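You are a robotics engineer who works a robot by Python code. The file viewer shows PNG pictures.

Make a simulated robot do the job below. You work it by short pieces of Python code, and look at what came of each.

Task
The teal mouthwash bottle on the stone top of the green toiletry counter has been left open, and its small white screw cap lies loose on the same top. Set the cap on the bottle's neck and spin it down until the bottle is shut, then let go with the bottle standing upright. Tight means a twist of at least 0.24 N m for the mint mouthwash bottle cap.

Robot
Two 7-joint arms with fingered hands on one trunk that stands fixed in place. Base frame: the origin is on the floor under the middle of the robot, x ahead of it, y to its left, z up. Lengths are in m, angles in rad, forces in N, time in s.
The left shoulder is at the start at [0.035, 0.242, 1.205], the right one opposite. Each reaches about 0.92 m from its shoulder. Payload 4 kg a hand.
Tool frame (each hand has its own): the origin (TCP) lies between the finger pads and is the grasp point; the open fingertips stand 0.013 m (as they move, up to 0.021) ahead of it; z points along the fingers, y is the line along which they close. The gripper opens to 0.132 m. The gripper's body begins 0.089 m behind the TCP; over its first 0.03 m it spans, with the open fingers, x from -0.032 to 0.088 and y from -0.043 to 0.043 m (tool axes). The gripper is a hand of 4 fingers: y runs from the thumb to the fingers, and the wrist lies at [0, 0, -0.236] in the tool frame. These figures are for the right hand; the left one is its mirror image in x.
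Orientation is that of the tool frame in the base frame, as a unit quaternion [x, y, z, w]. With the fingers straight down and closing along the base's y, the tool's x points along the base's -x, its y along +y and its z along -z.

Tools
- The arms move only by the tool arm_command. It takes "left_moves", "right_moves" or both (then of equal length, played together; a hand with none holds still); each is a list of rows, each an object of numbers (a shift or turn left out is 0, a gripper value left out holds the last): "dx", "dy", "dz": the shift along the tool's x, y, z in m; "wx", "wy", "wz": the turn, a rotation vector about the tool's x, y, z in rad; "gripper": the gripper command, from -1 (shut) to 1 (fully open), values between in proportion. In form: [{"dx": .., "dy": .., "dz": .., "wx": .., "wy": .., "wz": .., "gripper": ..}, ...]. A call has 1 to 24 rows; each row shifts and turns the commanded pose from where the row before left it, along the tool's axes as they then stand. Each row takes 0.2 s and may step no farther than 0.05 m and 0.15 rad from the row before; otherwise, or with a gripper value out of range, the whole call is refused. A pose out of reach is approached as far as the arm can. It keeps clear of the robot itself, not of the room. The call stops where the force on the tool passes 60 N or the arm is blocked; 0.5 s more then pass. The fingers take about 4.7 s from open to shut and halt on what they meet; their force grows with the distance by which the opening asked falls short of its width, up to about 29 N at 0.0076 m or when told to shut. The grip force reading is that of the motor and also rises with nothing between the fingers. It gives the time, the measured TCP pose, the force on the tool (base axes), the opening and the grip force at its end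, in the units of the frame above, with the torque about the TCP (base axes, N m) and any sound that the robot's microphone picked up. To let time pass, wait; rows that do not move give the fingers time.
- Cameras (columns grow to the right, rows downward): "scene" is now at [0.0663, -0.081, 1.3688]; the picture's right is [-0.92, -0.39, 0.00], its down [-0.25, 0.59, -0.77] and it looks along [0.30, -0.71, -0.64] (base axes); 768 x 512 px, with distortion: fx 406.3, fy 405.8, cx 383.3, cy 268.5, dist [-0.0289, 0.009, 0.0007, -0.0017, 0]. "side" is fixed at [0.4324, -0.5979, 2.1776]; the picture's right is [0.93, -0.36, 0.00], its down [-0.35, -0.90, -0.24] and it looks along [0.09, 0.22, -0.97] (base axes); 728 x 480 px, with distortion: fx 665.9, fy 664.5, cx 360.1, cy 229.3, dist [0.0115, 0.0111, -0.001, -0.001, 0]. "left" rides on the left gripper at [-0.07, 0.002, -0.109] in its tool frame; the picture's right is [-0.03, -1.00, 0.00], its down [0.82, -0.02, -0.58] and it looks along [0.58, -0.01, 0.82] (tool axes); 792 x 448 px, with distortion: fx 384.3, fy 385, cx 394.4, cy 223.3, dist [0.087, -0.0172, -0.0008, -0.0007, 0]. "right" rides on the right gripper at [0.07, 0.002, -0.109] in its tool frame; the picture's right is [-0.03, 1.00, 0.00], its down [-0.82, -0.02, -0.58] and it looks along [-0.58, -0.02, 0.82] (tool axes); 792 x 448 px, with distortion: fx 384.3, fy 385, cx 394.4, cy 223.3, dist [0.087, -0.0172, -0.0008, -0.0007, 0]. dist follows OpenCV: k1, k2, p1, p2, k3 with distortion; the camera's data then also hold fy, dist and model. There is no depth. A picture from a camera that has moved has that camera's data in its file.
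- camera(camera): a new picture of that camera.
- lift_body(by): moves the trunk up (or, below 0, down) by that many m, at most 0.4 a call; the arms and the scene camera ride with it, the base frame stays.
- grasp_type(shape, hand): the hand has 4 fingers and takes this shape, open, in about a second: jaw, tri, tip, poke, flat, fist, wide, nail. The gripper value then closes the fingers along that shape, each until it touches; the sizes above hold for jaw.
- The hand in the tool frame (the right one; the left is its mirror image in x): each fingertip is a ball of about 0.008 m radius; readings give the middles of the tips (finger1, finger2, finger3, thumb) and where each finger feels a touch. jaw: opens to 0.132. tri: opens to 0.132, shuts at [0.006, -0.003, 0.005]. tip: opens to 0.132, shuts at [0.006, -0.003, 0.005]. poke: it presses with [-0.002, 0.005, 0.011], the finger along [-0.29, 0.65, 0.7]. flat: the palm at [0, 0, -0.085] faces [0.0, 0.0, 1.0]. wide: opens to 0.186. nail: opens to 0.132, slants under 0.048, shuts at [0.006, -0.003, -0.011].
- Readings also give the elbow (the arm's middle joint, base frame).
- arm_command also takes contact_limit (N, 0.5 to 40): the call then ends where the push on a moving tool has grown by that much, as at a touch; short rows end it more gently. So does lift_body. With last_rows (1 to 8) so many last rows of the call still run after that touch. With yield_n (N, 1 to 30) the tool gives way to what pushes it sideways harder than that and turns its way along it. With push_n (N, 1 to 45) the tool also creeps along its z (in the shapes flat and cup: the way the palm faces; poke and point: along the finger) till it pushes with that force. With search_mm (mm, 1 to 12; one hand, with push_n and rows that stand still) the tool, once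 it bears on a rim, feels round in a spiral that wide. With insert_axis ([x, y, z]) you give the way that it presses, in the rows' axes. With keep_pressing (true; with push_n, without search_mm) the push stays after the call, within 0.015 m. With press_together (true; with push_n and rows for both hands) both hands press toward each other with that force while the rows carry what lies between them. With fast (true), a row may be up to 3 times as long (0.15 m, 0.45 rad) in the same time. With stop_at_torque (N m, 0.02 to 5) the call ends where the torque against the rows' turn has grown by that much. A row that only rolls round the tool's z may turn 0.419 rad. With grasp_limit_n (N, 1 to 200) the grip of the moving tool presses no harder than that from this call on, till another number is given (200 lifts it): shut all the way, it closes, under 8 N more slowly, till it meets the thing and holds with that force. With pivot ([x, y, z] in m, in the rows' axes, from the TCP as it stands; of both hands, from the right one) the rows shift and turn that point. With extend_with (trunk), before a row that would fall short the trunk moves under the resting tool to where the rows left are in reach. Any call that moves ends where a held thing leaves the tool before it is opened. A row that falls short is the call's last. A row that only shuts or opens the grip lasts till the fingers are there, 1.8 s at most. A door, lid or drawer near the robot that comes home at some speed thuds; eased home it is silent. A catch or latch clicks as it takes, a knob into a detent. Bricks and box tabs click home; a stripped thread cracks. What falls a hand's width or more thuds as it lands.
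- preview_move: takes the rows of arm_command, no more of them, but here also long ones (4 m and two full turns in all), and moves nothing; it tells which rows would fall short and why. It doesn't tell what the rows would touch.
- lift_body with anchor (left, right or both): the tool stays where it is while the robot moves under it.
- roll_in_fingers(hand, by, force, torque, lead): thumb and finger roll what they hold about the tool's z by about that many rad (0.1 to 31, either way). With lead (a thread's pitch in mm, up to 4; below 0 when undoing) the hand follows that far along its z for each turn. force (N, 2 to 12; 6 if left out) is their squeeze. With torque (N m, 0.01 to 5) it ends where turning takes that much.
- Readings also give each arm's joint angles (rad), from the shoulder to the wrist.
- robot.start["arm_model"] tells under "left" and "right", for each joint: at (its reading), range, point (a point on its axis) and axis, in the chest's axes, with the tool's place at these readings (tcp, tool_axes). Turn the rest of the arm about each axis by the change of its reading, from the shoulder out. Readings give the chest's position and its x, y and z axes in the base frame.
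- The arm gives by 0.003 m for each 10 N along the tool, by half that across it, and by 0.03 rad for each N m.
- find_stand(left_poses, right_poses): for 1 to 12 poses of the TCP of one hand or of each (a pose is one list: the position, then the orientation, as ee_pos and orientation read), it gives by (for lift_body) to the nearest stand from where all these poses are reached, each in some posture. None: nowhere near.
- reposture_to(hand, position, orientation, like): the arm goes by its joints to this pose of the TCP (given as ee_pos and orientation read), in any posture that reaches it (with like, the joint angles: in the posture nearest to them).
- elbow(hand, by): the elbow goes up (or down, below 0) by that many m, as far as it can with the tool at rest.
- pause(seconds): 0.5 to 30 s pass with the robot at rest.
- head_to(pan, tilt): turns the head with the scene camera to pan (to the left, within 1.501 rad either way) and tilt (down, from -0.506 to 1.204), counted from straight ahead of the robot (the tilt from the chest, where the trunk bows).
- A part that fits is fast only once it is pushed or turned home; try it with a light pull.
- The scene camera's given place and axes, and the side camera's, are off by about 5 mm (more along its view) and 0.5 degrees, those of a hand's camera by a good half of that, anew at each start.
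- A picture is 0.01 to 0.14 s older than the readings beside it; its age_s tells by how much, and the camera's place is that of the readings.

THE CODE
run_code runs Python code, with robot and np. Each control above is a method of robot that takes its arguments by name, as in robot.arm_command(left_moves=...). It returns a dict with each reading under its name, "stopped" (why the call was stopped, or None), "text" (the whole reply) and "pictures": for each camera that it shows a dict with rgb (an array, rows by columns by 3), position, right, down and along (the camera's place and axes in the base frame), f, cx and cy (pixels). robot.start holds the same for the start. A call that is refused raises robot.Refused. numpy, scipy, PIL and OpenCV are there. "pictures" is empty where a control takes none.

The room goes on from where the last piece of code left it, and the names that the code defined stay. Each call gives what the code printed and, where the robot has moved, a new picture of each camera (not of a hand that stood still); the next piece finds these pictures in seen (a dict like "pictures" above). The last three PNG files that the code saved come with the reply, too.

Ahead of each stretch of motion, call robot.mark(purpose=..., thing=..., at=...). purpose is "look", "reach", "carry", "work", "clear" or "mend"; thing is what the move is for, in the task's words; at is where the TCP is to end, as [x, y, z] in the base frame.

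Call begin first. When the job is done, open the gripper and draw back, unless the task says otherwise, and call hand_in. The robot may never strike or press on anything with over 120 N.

Request:
begin()

```text
The code runs in /workdir/runs/start0.
clock: 0.0
left_ee_pos: [0.4636, -0.0891, 1.2389]
left_orientation: [0.0, 1.0, 0.0, -0.001]
left_force: [0.2, 0.8, -0.6]
left_wrist_torque: [-0.04, 0.02, 0.0]
left_width: 0.1319
left_grasp_force: 0.0
left_shape: jaw
left_fingertips: [[-0.0184, 0.0742, 0.0053], [0.0185, 0.0726, 0.0047], [0.0183, -0.0744, 0.0054], [-0.0178, -0.0736, 0.0046]]
left_joint angles: [2.007, -0.059, -1.269, 1.145, -1.316, 1.967, -0.257]
left_elbow: [0.359, 0.193, 1.3407]
right_ee_pos: [0.4232, -0.5277, 1.2138]
right_orientation: [0.0, 1.0, 0.0, 0.0]
right_force: [0.3, -0.3, 0.3]
right_wrist_torque: [-0.02, 0.0, -0.05]
right_width: 0.1318
right_grasp_force: 0.0
right_shape: jaw
right_fingertips: [[0.0184, 0.0735, 0.0051], [-0.0176, 0.0743, 0.0049], [-0.0169, -0.0743, 0.005], [0.0189, -0.0736, 0.0054]]
right_joint angles: [-0.08, 2.248, 0.152, 1.497, -0.902, 1.597, 1.609]
right_elbow: [0.0941, -0.5153, 1.4239]
trunk travel left (down, up): [-0.432, 0.323]
chest position: [0.0167, -0.0007, 1.2048]
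chest axes: [[0.9984, 0.0001, -0.0571], [0.0, 1.0, 0.0001], [0.0571, -0.0001, 0.9984]]
head pan, tilt: [-1.166, 0.691]
at 0 s; pictures: scene, right, left, side
```

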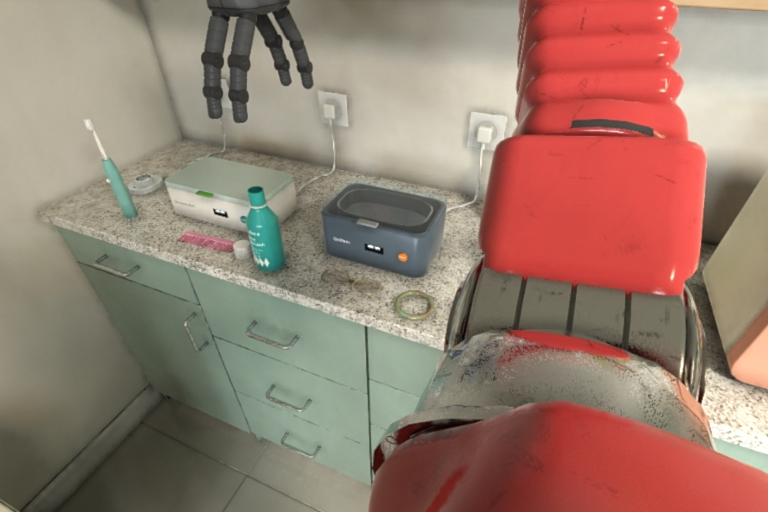

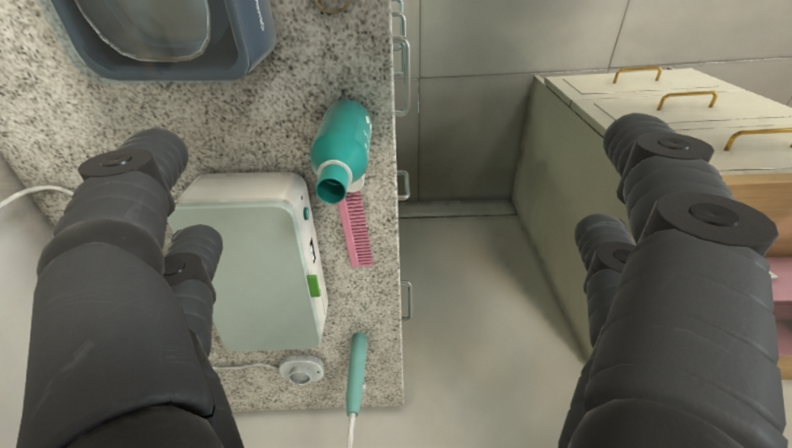

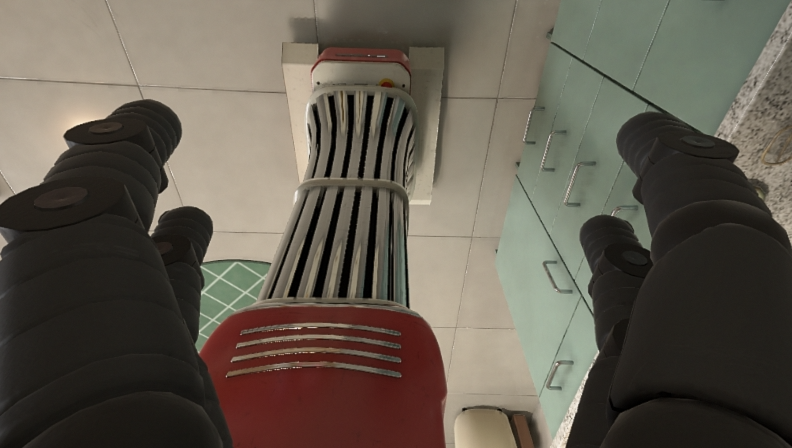

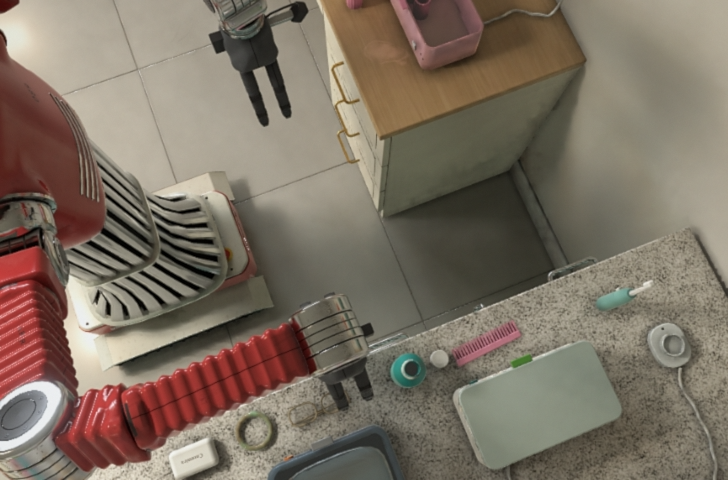

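```python
import cv2, json
from PIL import Image
from scipy.spatial.transform import Rotation as Rot
S=robot.start
print([k for k in S.keys()])
for k,p in S['pictures'].items():
    print(k,{a:(b if a!='rgb' else b.shape) for a,b in p.items()})
print(json.dumps(S['arm_model'],default=str)[:5000])
def crop(p,box,name,s=5):
    x0,y0,x1,y1=box
    im=cv2.resize(np.ascontiguousarray(p['rgb'][y0:y1,x0:x1]),None,fx=s,fy=s,interpolation=cv2.INTER_CUBIC)
    Image.fromarray(im).save(name)
P0=S['pictures']
crop(P0['scene'],(190,170,330,290),'a.png',7)
crop(P0['side'],(370,310,510,410),'b.png',7)
crop(P0['right'],(280,80,420,230),'c.png',6)
```

```text
['stopped', 'text', 'clock', 'left_ee_pos', 'left_orientation', 'left_force', 'left_wrist_torque', 'left_width', 'left_grasp_force', 'left_shape', 'left_fingertips', 'left_joint angles', 'left_elbow', 'right_ee_pos', 'right_orientation', 'right_force', 'right_wrist_torque', 'right_width', 'right_grasp_force', 'right_shape', 'right_fingertips', 'right_joint angles', 'right_elbow', 'trunk travel left (down, up)', 'chest position', 'chest axes', 'head pan, tilt', 'pictures', 'arm_model']
scene {'position': array([ 0.0663, -0.081 ,  1.3688]), 'right': array([-9.188e-01, -3.946e-01,  7.000e-04]), 'down': array([-0.2522,  0.5859, -0.7702]), 'along': array([ 0.3035, -0.7078, -0.6379]), 'f': 406.3, 'cx': 383.3, 'cy': 268.5, 'fy': 405.8, 'dist': array([-0.0289,  0.009 ,  0.0007, -0.0017,  0.    ]), 'model': 'radial', 'age_s': 0.023, 'rgb': (512, 768, 3)}
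right {'position': array([ 0.3541, -0.5251,  1.3227]), 'right': array([0.0266, 0.9997, 0.0015]), 'down': array([ 0.8162, -0.0226,  0.5772]), 'along': array([ 0.5771, -0.0141, -0.8166]), 'f': 384.3, 'cx': 394.4, 'cy': 223.3, 'fy': 385.0, 'dist': array([ 0.087 , -0.0172, -0.0008, -0.0007,  0.    ]), 'model': 'radial', 'age_s': 0.039, 'rgb': (448, 792, 3)}
left {'position': array([ 0.5327, -0.0867,  1.3473]), 'right': array([ 2.510e-02, -9.997e-01, -1.000e-04]), 'down': array([-0.8156, -0.0206,  0.5782]), 'along': array([-0.578 , -0.0144, -0.8159]), 'f': 384.3, 'cx': 394.4, 'cy': 223.3, 'fy': 385.0, 'dist': array([ 0.087 , -0.0172, -0.0008, -0.0007,  0.    ]), 'model': 'radial', 'age_s': 0.05, 'rgb': (448, 792, 3)}
side {'position': array([ 0.4324, -0.5979,  2.1776]), 'right': array([ 0.931 , -0.3649,  0.    ]), 'down': array([-0.3545, -0.9043, -0.2377]), 'along': array([ 0.0868,  0.2213, -0.9713]), 'f': 665.9, 'cx': 360.1, 'cy': 229.3, 'fy': 664.5, 'dist': array([ 0.0115,  0.0111, -0.001 , -0.001 ,  0.    ]), 'model': 'radial', 'age_s': 0.046, 'rgb': (480, 728, 3)}
{"left": {"at": [2.00748, -0.05969, -1.26938, 1.14441, -1.31633, 1.96629, -0.25691], "range": [[-1.15192, 2.96706], [-0.40143, 2.56563], [-2.56563, 2.56563], [0.03491, 2.51327], [-2.86234, 2.86234], [-2.00713, 2.00713], [-3.00197, 3.00197]], "point": [[0.019, 0.1705, 0.0015], [0.019, 0.2425, 0.0014], [0.1149, 0.2361, 0.0463], [0.3332, 0.192, 0.1586], [0.3831, 0.1092, 0.2089], [0.4302, -0.0889, 0.2972], [0.4333, -0.0888, 0.2423]], "axis": [[0.0, -1.0, 0.0001], [-0.4237, 0.0001, 0.9058], [-0.9042, 0.0597, -0.423], [0.3885, -0.2965, -0.8724], [-0.2124, 0.8925, -0.3979], [0.9656, 0.2543, 0.055], [-0.0568, -0.0001, 0.9984]], "slides": [false, false, false, false, false, false, false], "tcp": [0.4436, -0.0888, 0.0612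], "tool_axes": [[-0.9984, -0.0002, -0.0568], [-0.0002, 1.0, 0.0001], [0.0568, 0.0001, -0.9984]]}, "right": {"at": [-0.08098, 2.24746, 0.15167, 1.49732, -0.90199, 1.5975, 1.60884], "range": [[-1.15192, 2.96706], [-0.40143, 2.56563], [-2.56563, 2.56563], [0.03491, 2.51327], [-2.86234, 2.86234], [-2.00713, 2.00713], [-3.00197, 3.00197]], "point": [[0.019, -0.1703, 0.0015], [0.019, -0.2423, 0.0015], [0.0243, -0.325, 0.0677], [0.0674, -0.5151, 0.2234], [0.1707, -0.5354, 0.2513], [0.3917, -0.5271, 0.2699], [0.3949, -0.5271, 0.215]], "axis": [[0.0, -1.0, 0.0001], [-0.9968, 0.0, 0.0802], [0.0502, -0.7796, 0.6243], [-0.0889, 0.6191, 0.7803], [0.9958, 0.0371, 0.0839], [-0.0371, 0.9993, -0.0024], [0.0574, -0.0003, -0.9984]], "slides": [false, false, false, false, false, false, false], "tcp": [0.4053, -0.5272, 0.034], "tool_axes": [[-0.9984, 0.0008, -0.0574], [0.0009, 1.0, -0.0003], [0.0574, -0.0003, -0.9984]]}}
at 0 s; pictures: a.png, b.png, c.png
```

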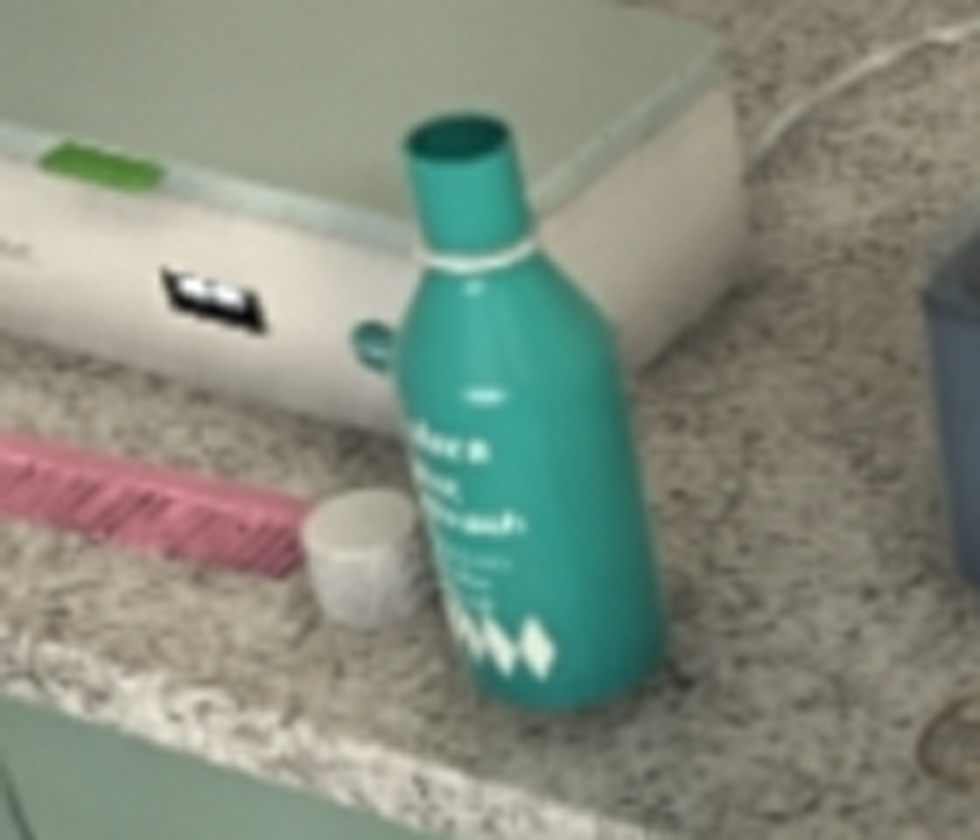

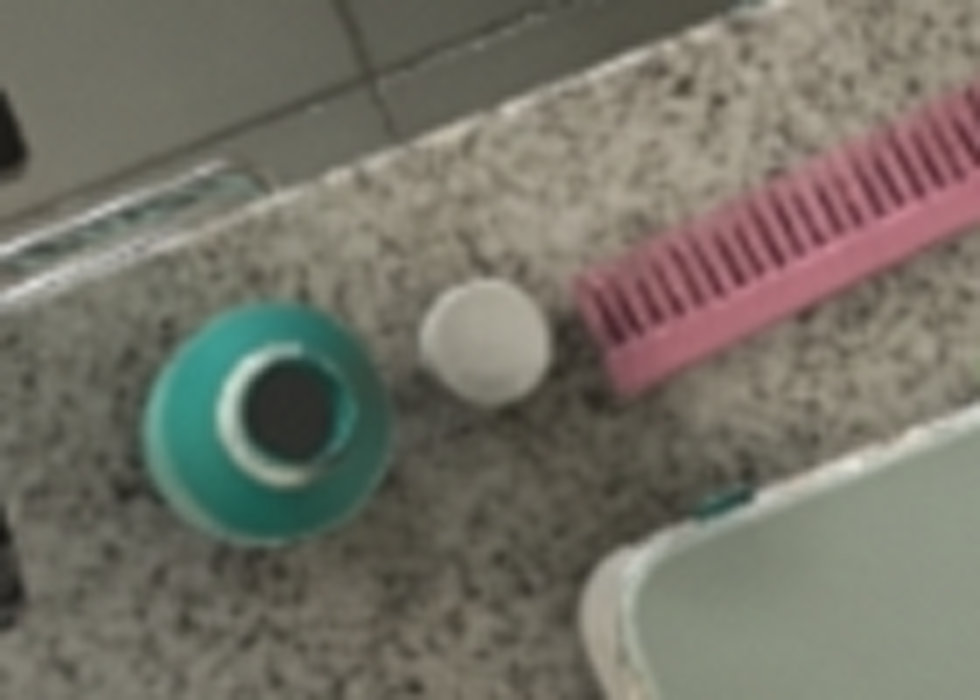

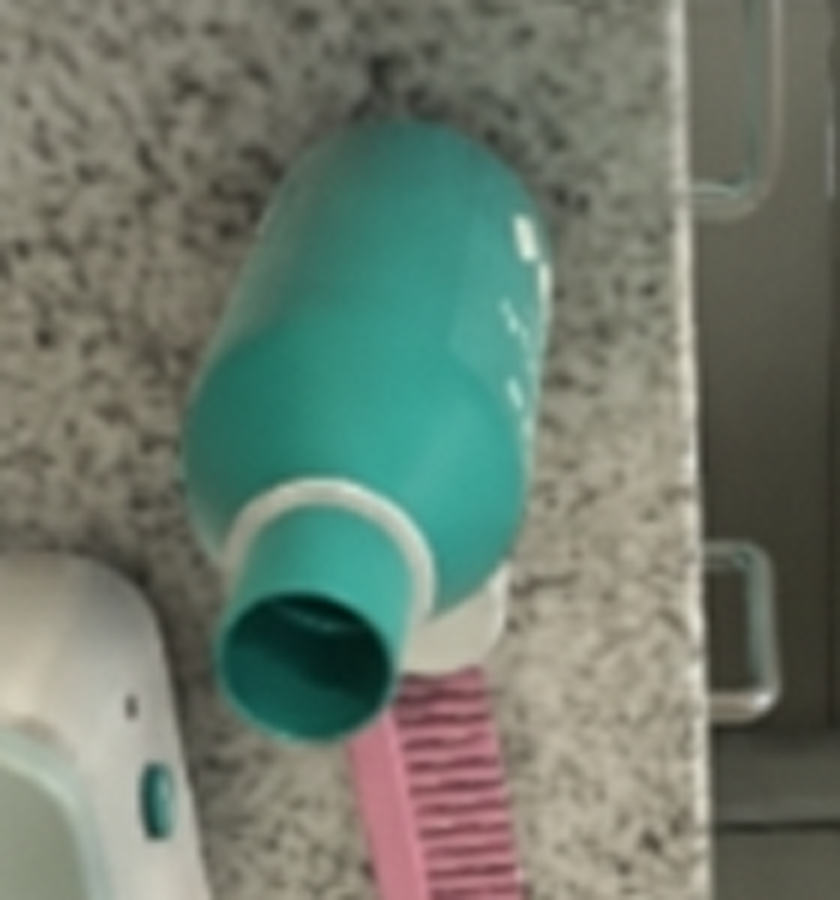

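```python
def K(p): return np.array([[p['f'],0,p['cx']],[0,p['fy'],p['cy']],[0,0,1.]])
def Rc(p):
    M=np.array([p['right'],p['down'],p['along']],float).T
    u,s,vt=np.linalg.svd(M); return u@vt
def ray(p,uv):
    n=cv2.undistortPoints(np.array([[uv]],float),K(p),np.array(p['dist'],float))[0,0]
    d=Rc(p)@np.array([n[0],n[1],1.]); return np.array(p['position'],float),d/np.linalg.norm(d)
def proj(p,X):
    X=np.atleast_2d(np.array(X,float)); c=(X-np.array(p['position']))@Rc(p)
    uv,_=cv2.projectPoints(c,np.zeros(3),np.zeros(3),K(p),np.array(p['dist'],float)); return uv[:,0]
def tri(obs):
    A=np.zeros((3,3));b=np.zeros(3);L=[]
    for p,uv in obs:
        o,d=ray(p,uv);M=np.eye(3)-np.outer(d,d);A+=M;b+=M@o;L.append((M,o))
    X=np.linalg.solve(A,b); return X,[round(float(np.linalg.norm(M@(X-o))),4) for M,o in L]
def onz(p,uv,z):
    o,d=ray(p,uv); return o+d*(z-o[2])/d[2]
def un(box,s,uv): return (box[0]+(uv[0]+.5)/s-.5, box[1]+(uv[1]+.5)/s-.5)
np.set_printoptions(precision=4,suppress=True)
sc=lambda uv:(P0['scene'],un((190,170),7,uv)); sd=lambda uv:(P0['side'],un((370,310),7,uv)); rt=lambda uv:(P0['right'],un((280,80),6,uv))
print('neck',tri([sc((458,138)),sd((298,409)),rt((305,668))]))
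print('neck',tri([sc((458,138)),rt((305,668))]))
print('captop',tri([sc((360,520)),sd((488,340))]))
print('button',tri([sc((373,345)),sd((725,503)),rt((157,802))]))
print('comb corner',tri([sc((290,577)),sd((577,280)),rt((482,668))]))
print('counter corner',tri([(P0['scene'],(38,211)),(P0['side'],(690,228)),(P0['right'],(404,405))]))
print('comb far',tri([(P0['scene'],(178,239)),(P0['side'],(514,321)),(P0['right'],(373,264))]))
for k in ['scene','side','right']:
    Image.fromarray(cv2.resize(P0[k]['rgb'],None,fx=2,fy=2,interpolation=cv2.INTER_CUBIC)).save(k+'2.png')
```

```text
neck (array([ 0.5327, -0.5901,  1.0144]), [0.0025, 0.0043, 0.0019])
neck (array([ 0.5341, -0.5884,  1.0144]), [0.0003, 0.0003])
captop (array([ 0.6009, -0.5916,  0.8725]), [0.0045, 0.0045])
button (array([ 0.6421, -0.6539,  0.8864]), [0.0041, 0.0054, 0.0015])
comb corner (array([ 0.6325, -0.5843,  0.8461]), [0.0015, 0.0044, 0.0032])
counter corner (array([ 1.1858, -0.5314,  0.8454]), [0.0023, 0.0084, 0.0064])
comb far (array([ 0.7699, -0.5753,  0.8475]), [0.0026, 0.007, 0.0048])
at 0 s; pictures: scene2.png, side2.png, right2.png
```

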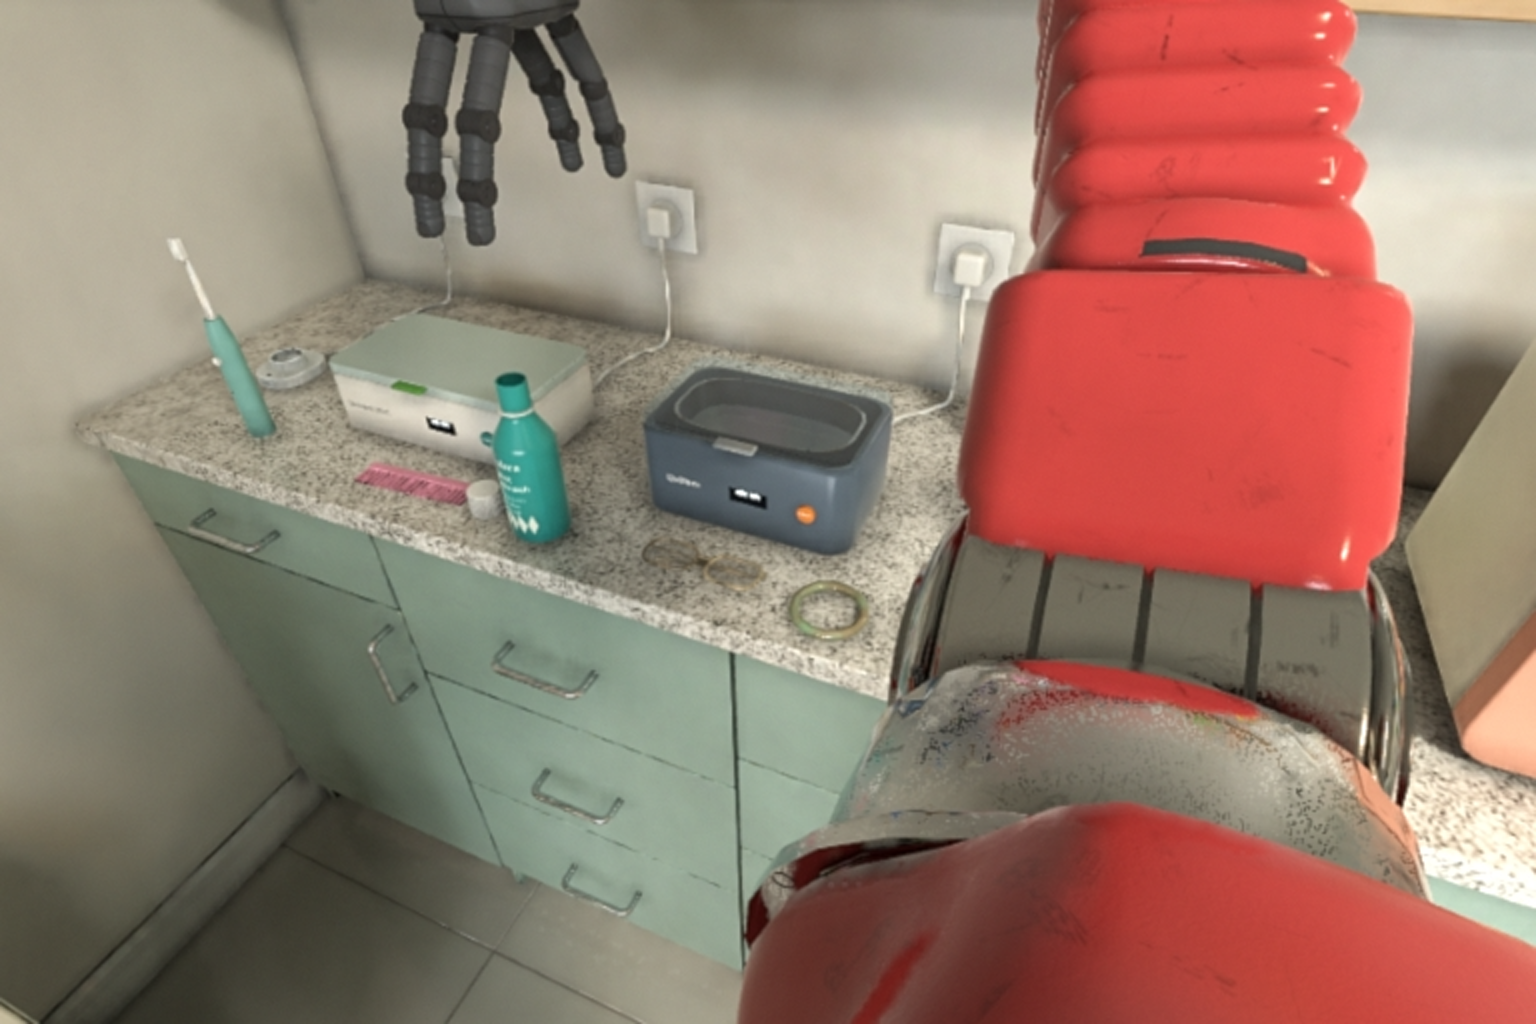

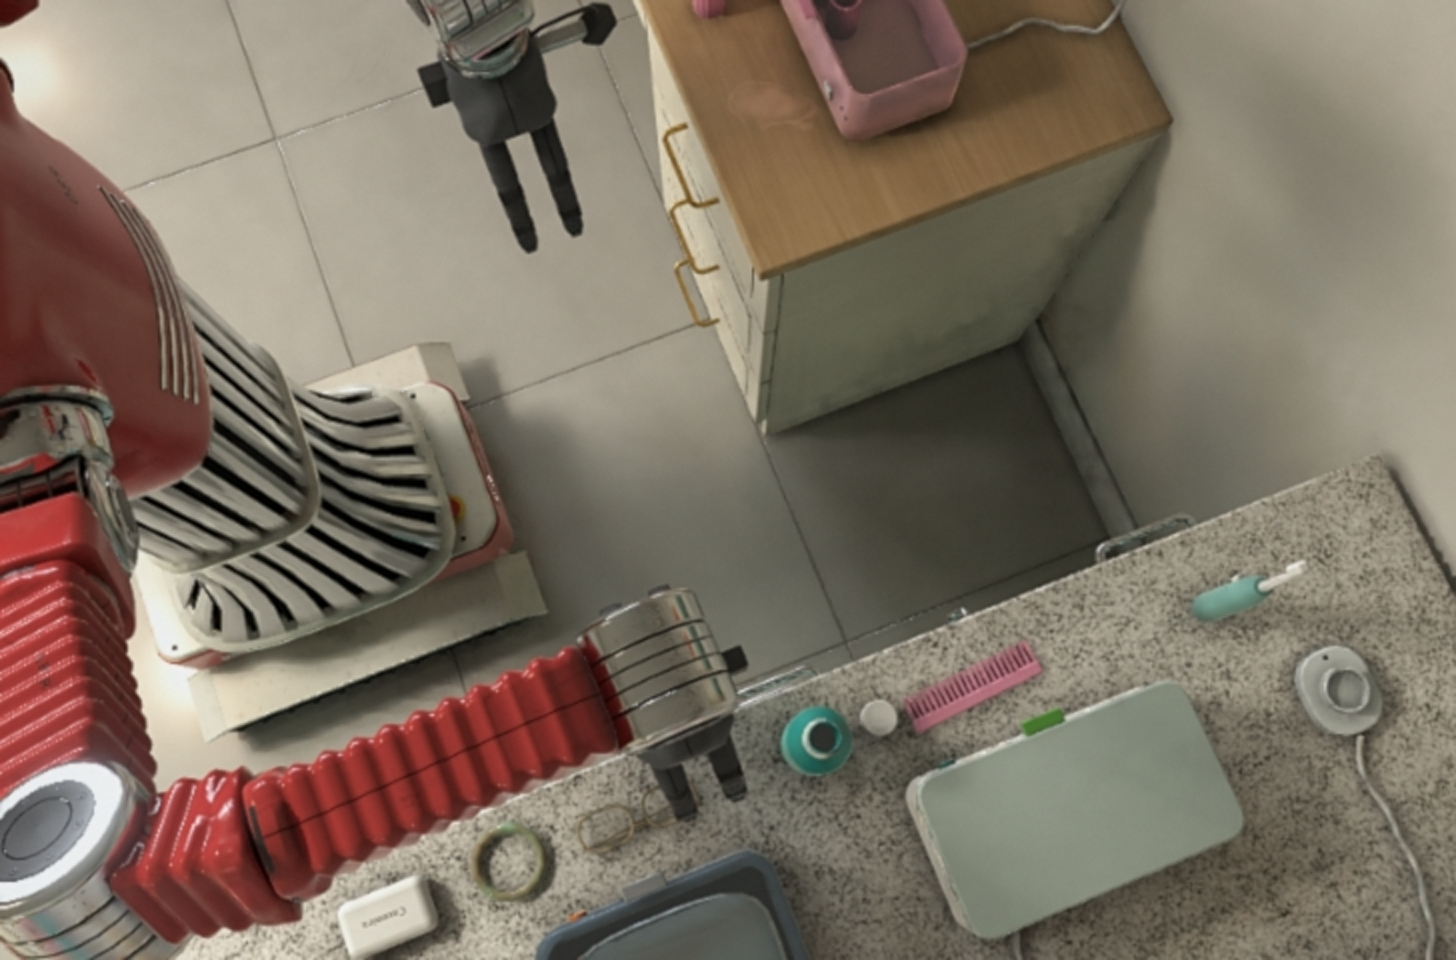

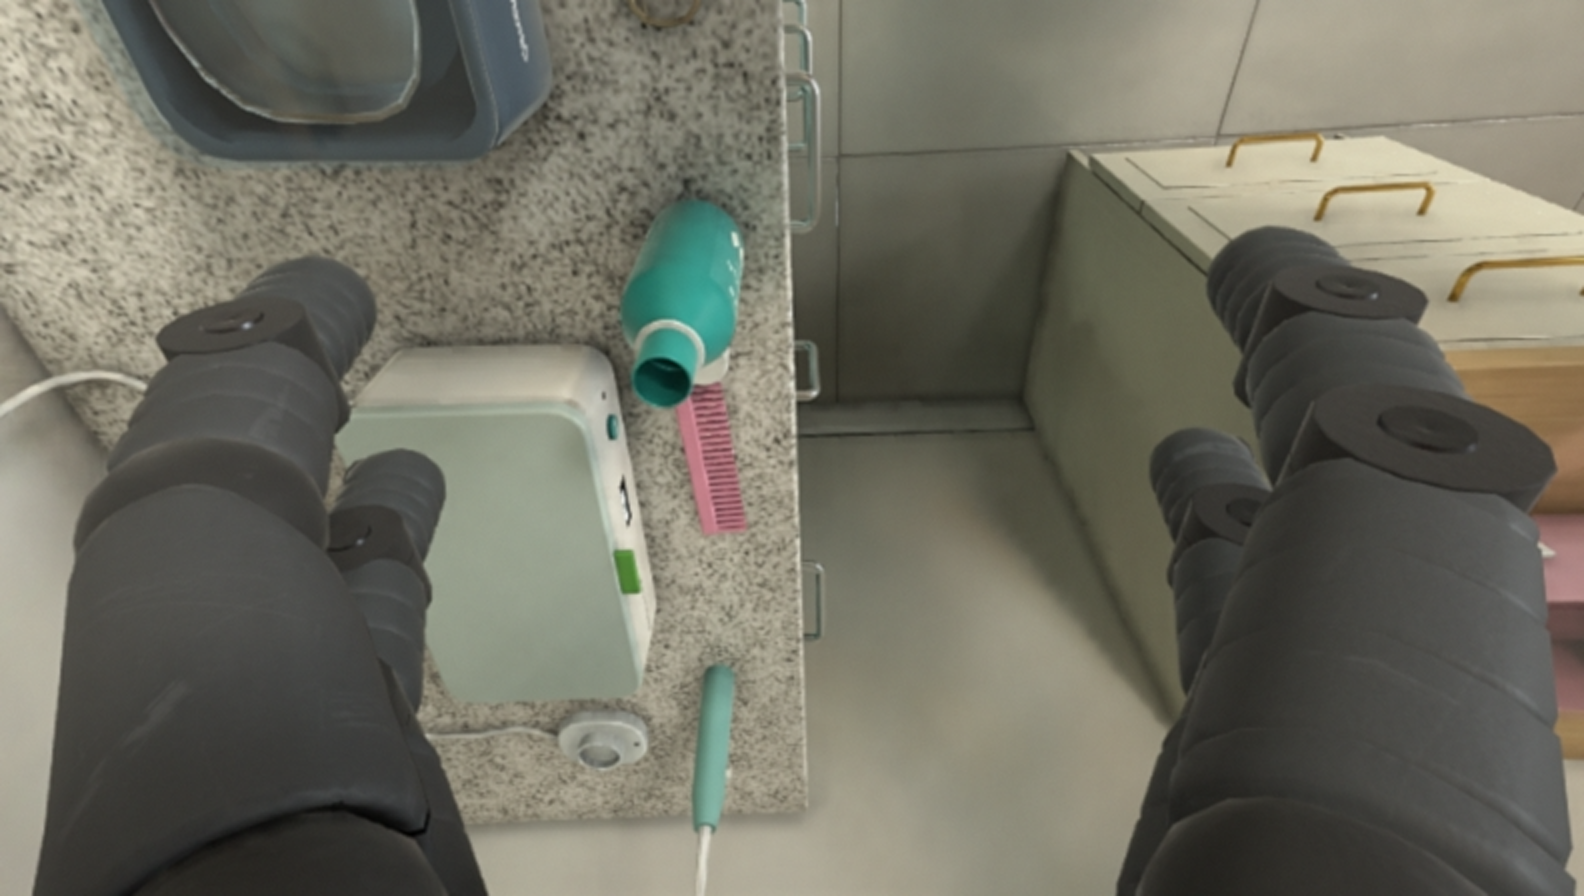

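```python
def wid(a,b,z): return np.linalg.norm(onz(*a,z)-onz(*b,z))
print('body',wid(sd((145,425)),sd((392,425)),0.955),wid(rt((183,460)),rt((530,480)),0.955))
print('neck',wid(rt((216,668)),rt((396,668)),1.014),'cap',wid(sd((420,342)),sd((552,342)),0.872),wid(sd((487,279)),sd((487,406)),0.872))
print('ring',tri([sc((482,250)),rt((328,580))]))
for nm,uv,z in [('box corner FL',(912,780),0.92),('box FR',(1180,680),0.92),('box BL',(975,940),0.92),('blue FR',(755,852),0.95),('edge',(850,662),0.843),('edge',(490,810),0.843),('glasses',(700,800),0.85),('cab corner',(762,276),0.8),('brush',(1210,608),0.843)]:
    print(nm,onz(P0['side'],(uv[0]/2,uv[1]/2),z))
print('cab foot',onz(P0['side'],(766/2,433/2),0))
def quat(z,y):
    z=np.array(z,float);z/=np.linalg.norm(z);y=np.array(y,float);y-=z*(y@z);y/=np.linalg.norm(y)
    return Rot.from_matrix(np.array([np.cross(y,z),y,z]).T).as_quat()
B=np.array([0.534,-0.589])
for yaw in [-55,-65,-75,-85]:
  for pit in [0,15]:
    for sg in [1,-1]:
        a=np.radians(yaw);b=np.radians(pit)
        z=[np.cos(a)*np.cos(b),np.sin(a)*np.cos(b),-np.sin(b)];y=sg*np.array([-np.sin(a),np.cos(a),0])
        try:
            r=robot.find_stand(left_poses=[[B[0],B[1],0.91]+list(quat(z,y))]);print(yaw,pit,sg,r['text'])
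        except Exception as e: print(e)
```

```text
body 0.06341104852636355 0.059768036059893025
neck 0.027615904222942023 cap 0.036339338113923494 0.03443450746978337
ring (array([ 0.5366, -0.5898,  0.9801]), [0.0004, 0.0004])
box corner FL [ 0.5976 -0.659   0.92  ]
box FR [ 0.8666 -0.6667  0.92  ]
box BL [ 0.5948 -0.807   0.92  ]
blue FR [ 0.4398 -0.6638  0.95  ]
edge [ 0.5957 -0.5353  0.843 ]
edge [ 0.2162 -0.5394  0.843 ]
glasses [ 0.4088 -0.6049  0.85  ]
cab corner [ 0.6741 -0.1077  0.8   ]
brush [ 0.9527 -0.6173  0.843 ]
cab foot [ 0.7154 -0.0884  0.    ]
-55 0 1 by: None
-55 0 -1 by: None
-55 15 1 by: None
-55 15 -1 by: None
-65 0 1 by: None
-65 0 -1 by: None
-65 15 1 by: None
-65 15 -1 by: None
-75 0 1 by: None
-75 0 -1 by: None
-75 15 1 by: None
-75 15 -1 by: None
-85 0 1 by: None
-85 0 -1 by: None
-85 15 1 by: None
-85 15 -1 by: None
at 0 s; pictures: scene, side
```

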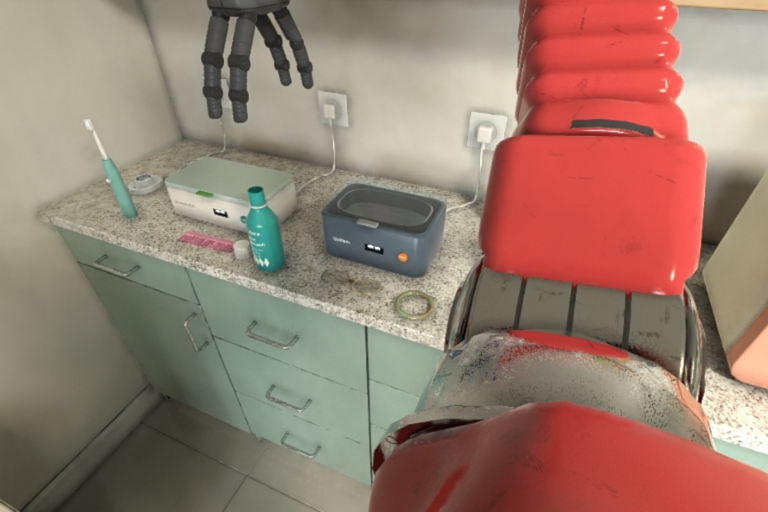

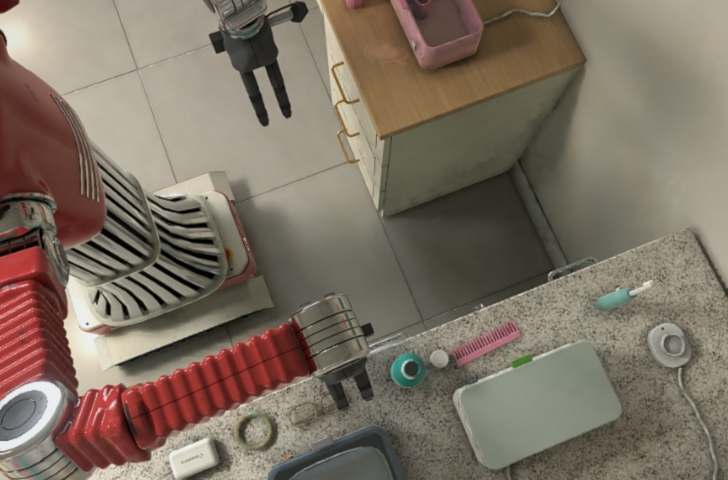

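```python
import time
t=time.time()
for x,y in [(0.534,-0.5),(0.534,-0.42),(0.534,-0.35),(0.45,-0.57),(0.45,-0.5),(0.45,-0.44),(0.35,-0.57),(0.35,-0.5),(0.25,-0.57),(0.45,-0.35)]:
    for zz in [0.93]:
        a=np.arctan2(y-0.242,x-0.1)-0.1
        z=[np.cos(a),np.sin(a),0];yv=np.array([-np.sin(a),np.cos(a),0])
        r=robot.find_stand(left_poses=[[x,y,zz]+list(quat(z,yv))]);print(x,y,zz,r['text'])
print(time.time()-t)
for yaw in [0,90,180,270]:
    a=np.radians(yaw)
    q=list(quat([0,0,-1],[-np.sin(a),np.cos(a),0]))
    print(yaw,robot.find_stand(right_poses=[[0.602,-0.588,0.86]+q])['text'],robot.find_stand(right_poses=[[0.534,-0.588,1.0]+q,[0.534,-0.588,1.06]+q])['text'])
```

```text
0.534 -0.5 0.93 by: None
0.534 -0.42 0.93 by: -0.3
0.534 -0.35 0.93 by: -0.2
0.45 -0.57 0.93 by: None
0.45 -0.5 0.93 by: None
0.45 -0.44 0.93 by: -0.2
0.35 -0.57 0.93 by: None
0.35 -0.5 0.93 by: None
0.25 -0.57 0.93 by: None
0.45 -0.35 0.93 by: -0.2
0.918936014175415
0 by: -0.2 by: 0.0
90 by: -0.2 by: 0.0
180 by: -0.2 by: 0.0
270 by: -0.2 by: 0.0
at 0 s; pictures: scene, side
```

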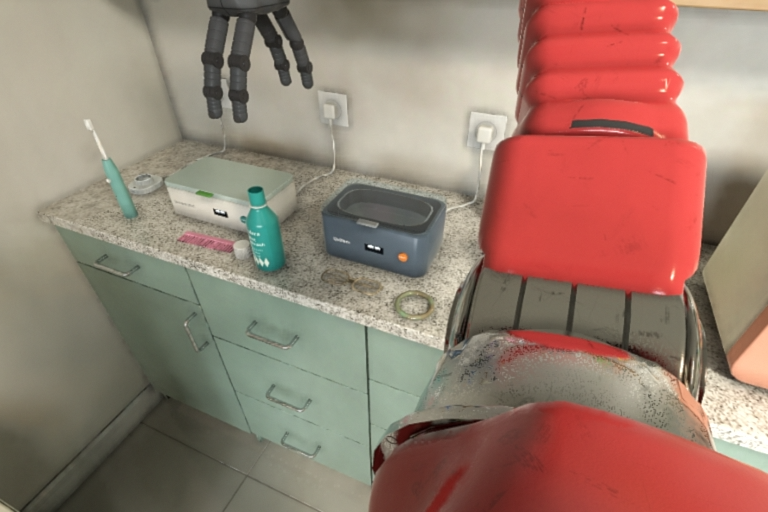

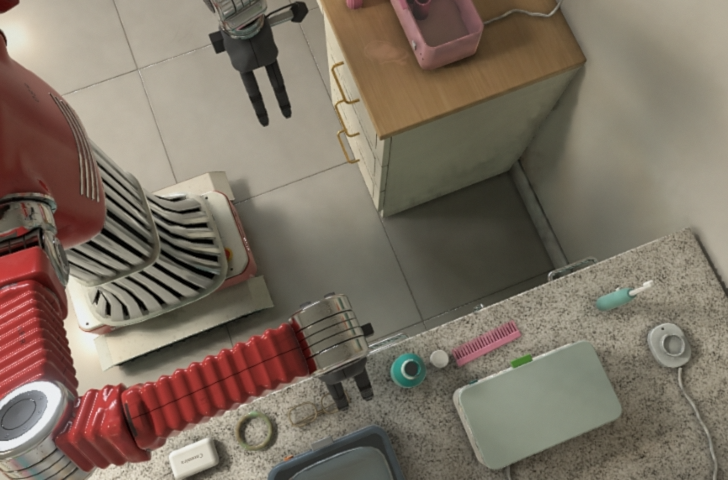

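```python
def TR(r,h='right'): return np.array(r[h+'_ee_pos']),Rot.from_quat(r[h+'_orientation']).as_matrix()
def overlay(p,box,name,s,lines=(),pts=()):
    x0,y0,x1,y1=box
    im=cv2.resize(np.ascontiguousarray(p['rgb'][y0:y1,x0:x1]),None,fx=s,fy=s,interpolation=cv2.INTER_CUBIC)
    f=lambda X:((proj(p,X)-[x0,y0]+.5)*s-.5)
    for L in lines:
        cv2.polylines(im,[np.round(f(L)*16).astype(np.int32)],False,(255,0,0),1,cv2.LINE_AA,4)
    for X in pts:
        u=f(X)[0];cv2.circle(im,(int(u[0]),int(u[1])),3,(255,255,0),-1)
    Image.fromarray(im).save(name)
pl,Rl=TR(S,'left');pr,Rr=TR(S)
L=[[pl+Rl@np.array([x,0,z]) for x in (-0.06,0.06)] for z in (-0.089,-0.138,-0.18)]+[[pl+Rl@np.array([x,0,z]) for z in (0,-0.2)] for x in (0,0.035,0.05)]
overlay(P0['side'],(190,0,320,135),'a.png',7,L,[pl+Rl@np.array(t) for t in S['left_fingertips']])
L=[[pr+Rr@np.array([x,0,z]) for x in (-0.06,0.06)] for z in (-0.089,-0.138,-0.18)]+[[pr+Rr@np.array([-x,0,z]) for z in (0,-0.2)] for x in (0,0.035,0.05)]
overlay(P0['side'],(280,280,410,420),'b.png',7,L,[pr+Rr@np.array(t) for t in S['right_fingertips']])
overlay(P0['scene'],(190,0,330,135),'c.png',7,L,[pr+Rr@np.array(t) for t in S['right_fingertips']])
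```

```text
at 0 s; pictures: a.png, b.png, c.png
```

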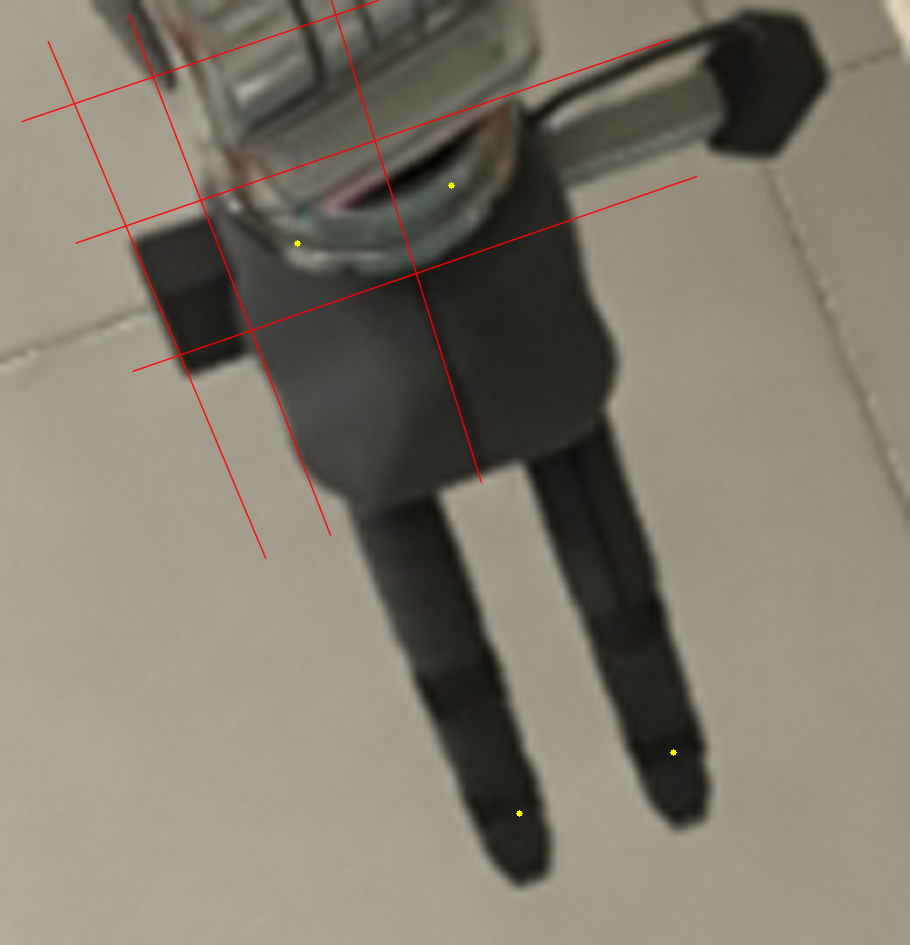

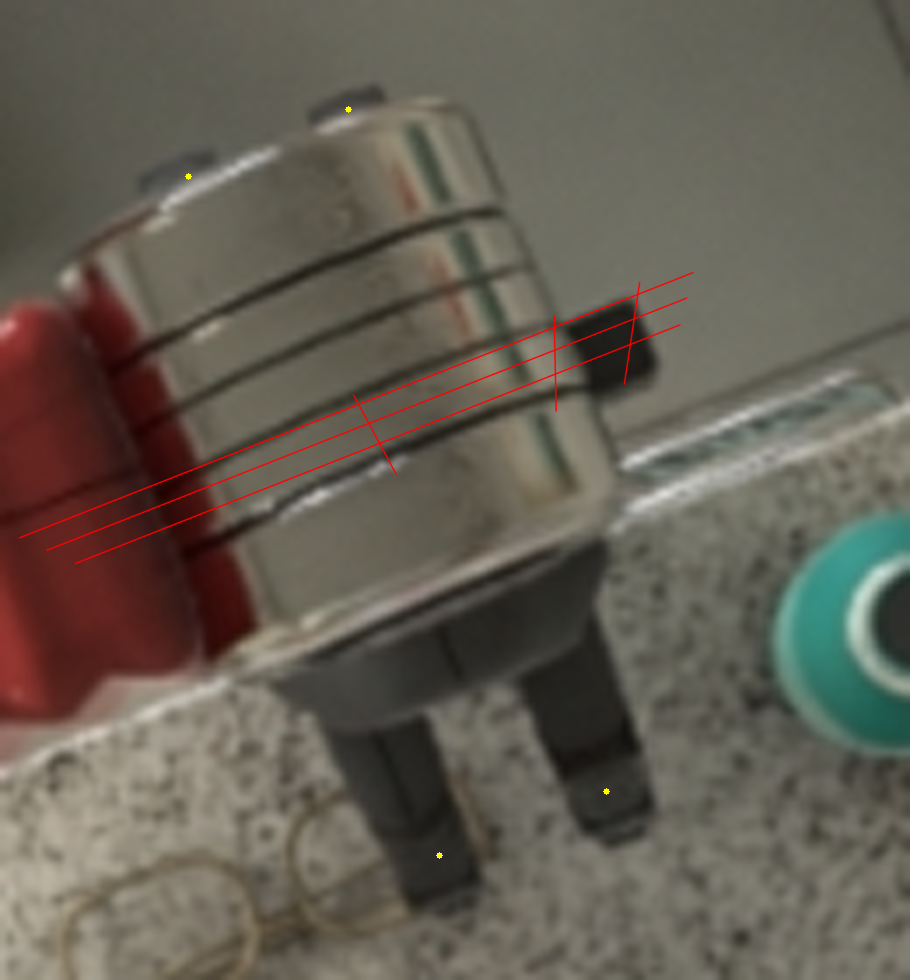

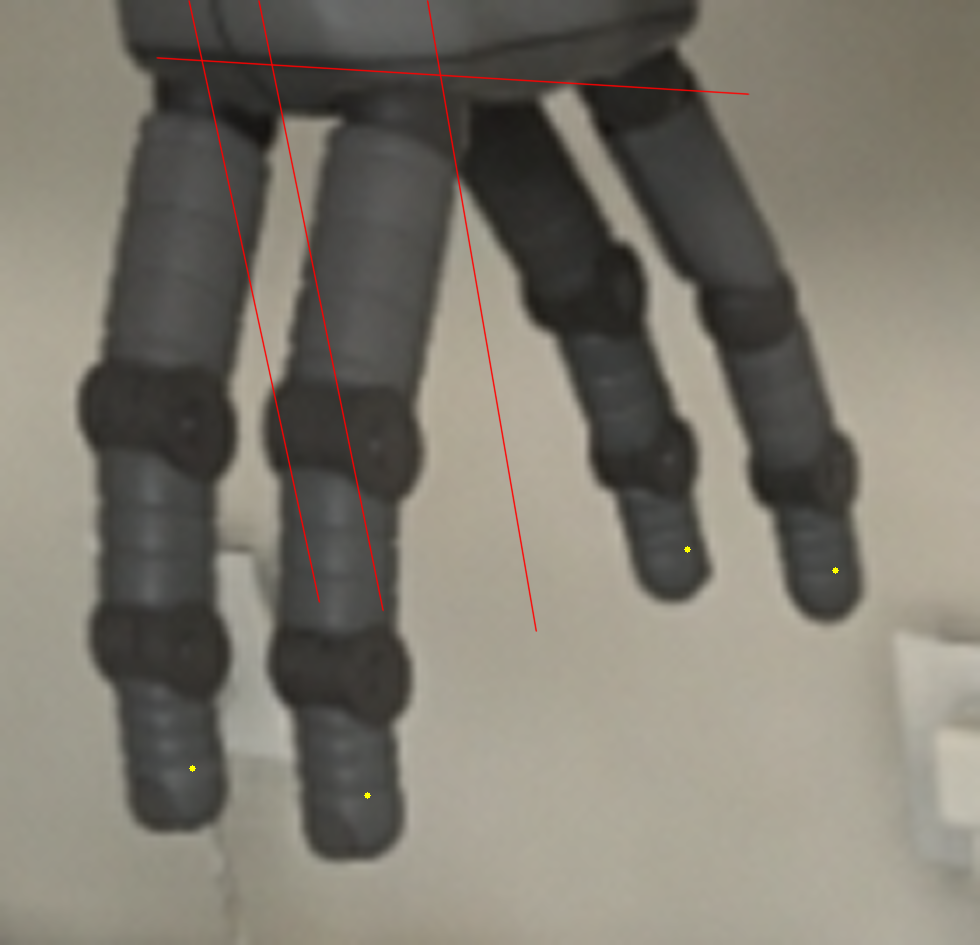

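```python
def Rdown(yaw,tilt=0,tdir=0):
    # yaw: heading of tool x (camera side) in the base, deg; the wrist leans by tilt toward heading tdir
    a=np.radians(yaw);x=np.array([np.cos(a),np.sin(a),0]);z=np.array([0,0,-1.]);R=np.array([x,np.cross(z,x),z]).T
    d=np.radians(tdir);ax=np.array([-np.sin(d),np.cos(d),0])
    return Rot.from_rotvec(ax*np.radians(tilt)).as_matrix()@R
def pose(p,R): return list(map(float,p))+list(map(float,Rot.from_matrix(R).as_quat()))
for x in [0.56,0.57,0.58,0.59,0.6,0.62,0.64,0.66,0.68,0.7,0.74]:
    print(x,robot.find_stand(right_poses=[pose([x,-0.588,0.866],Rdown(0))])['text'])
for tl in [4,6,8,12]:
    print(tl,robot.find_stand(right_poses=[pose([0.603,-0.588,0.866],Rdown(0,tl)),pose([0.615,-0.588,1.05],Rdown(0,tl)),pose([0.534,-0.588,1.06],Rdown(0)),pose([0.534,-0.588,1.0],Rdown(0))])['text'])
def circ(c,r,z,n=48): return [[c[0]+r*np.cos(a),c[1]+r*np.sin(a),z] for a in np.linspace(0,2*np.pi,n+1)]
B=np.array([0.535,-0.5887]);C=np.array([0.603,-0.588])
L=[circ(B,0.0305,0.843),circ(B,0.0305,0.95),circ(B,0.0175,0.98),circ(B,0.0138,1.0144),circ(C,0.0175,0.843),circ(C,0.0175,0.873)]
overlay(P0['scene'],(210,170,310,290),'a.png',8,L)
overlay(P0['right'],(280,80,420,230),'b.png',6,L)
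overlay(P0['side'],(370,310,510,410),'c.png',7,L)
```

```text
0.56 by: -0.2
0.57 by: -0.2
0.58 by: -0.2
0.59 by: -0.2
0.6 by: -0.2
0.62 by: -0.3
0.64 by: None
0.66 by: None
0.68 by: None
0.7 by: None
0.74 by: None
4 by: None
6 by: None
8 by: None
12 by: None
at 0 s; pictures: scene, side, a.png, b.png, c.png
```

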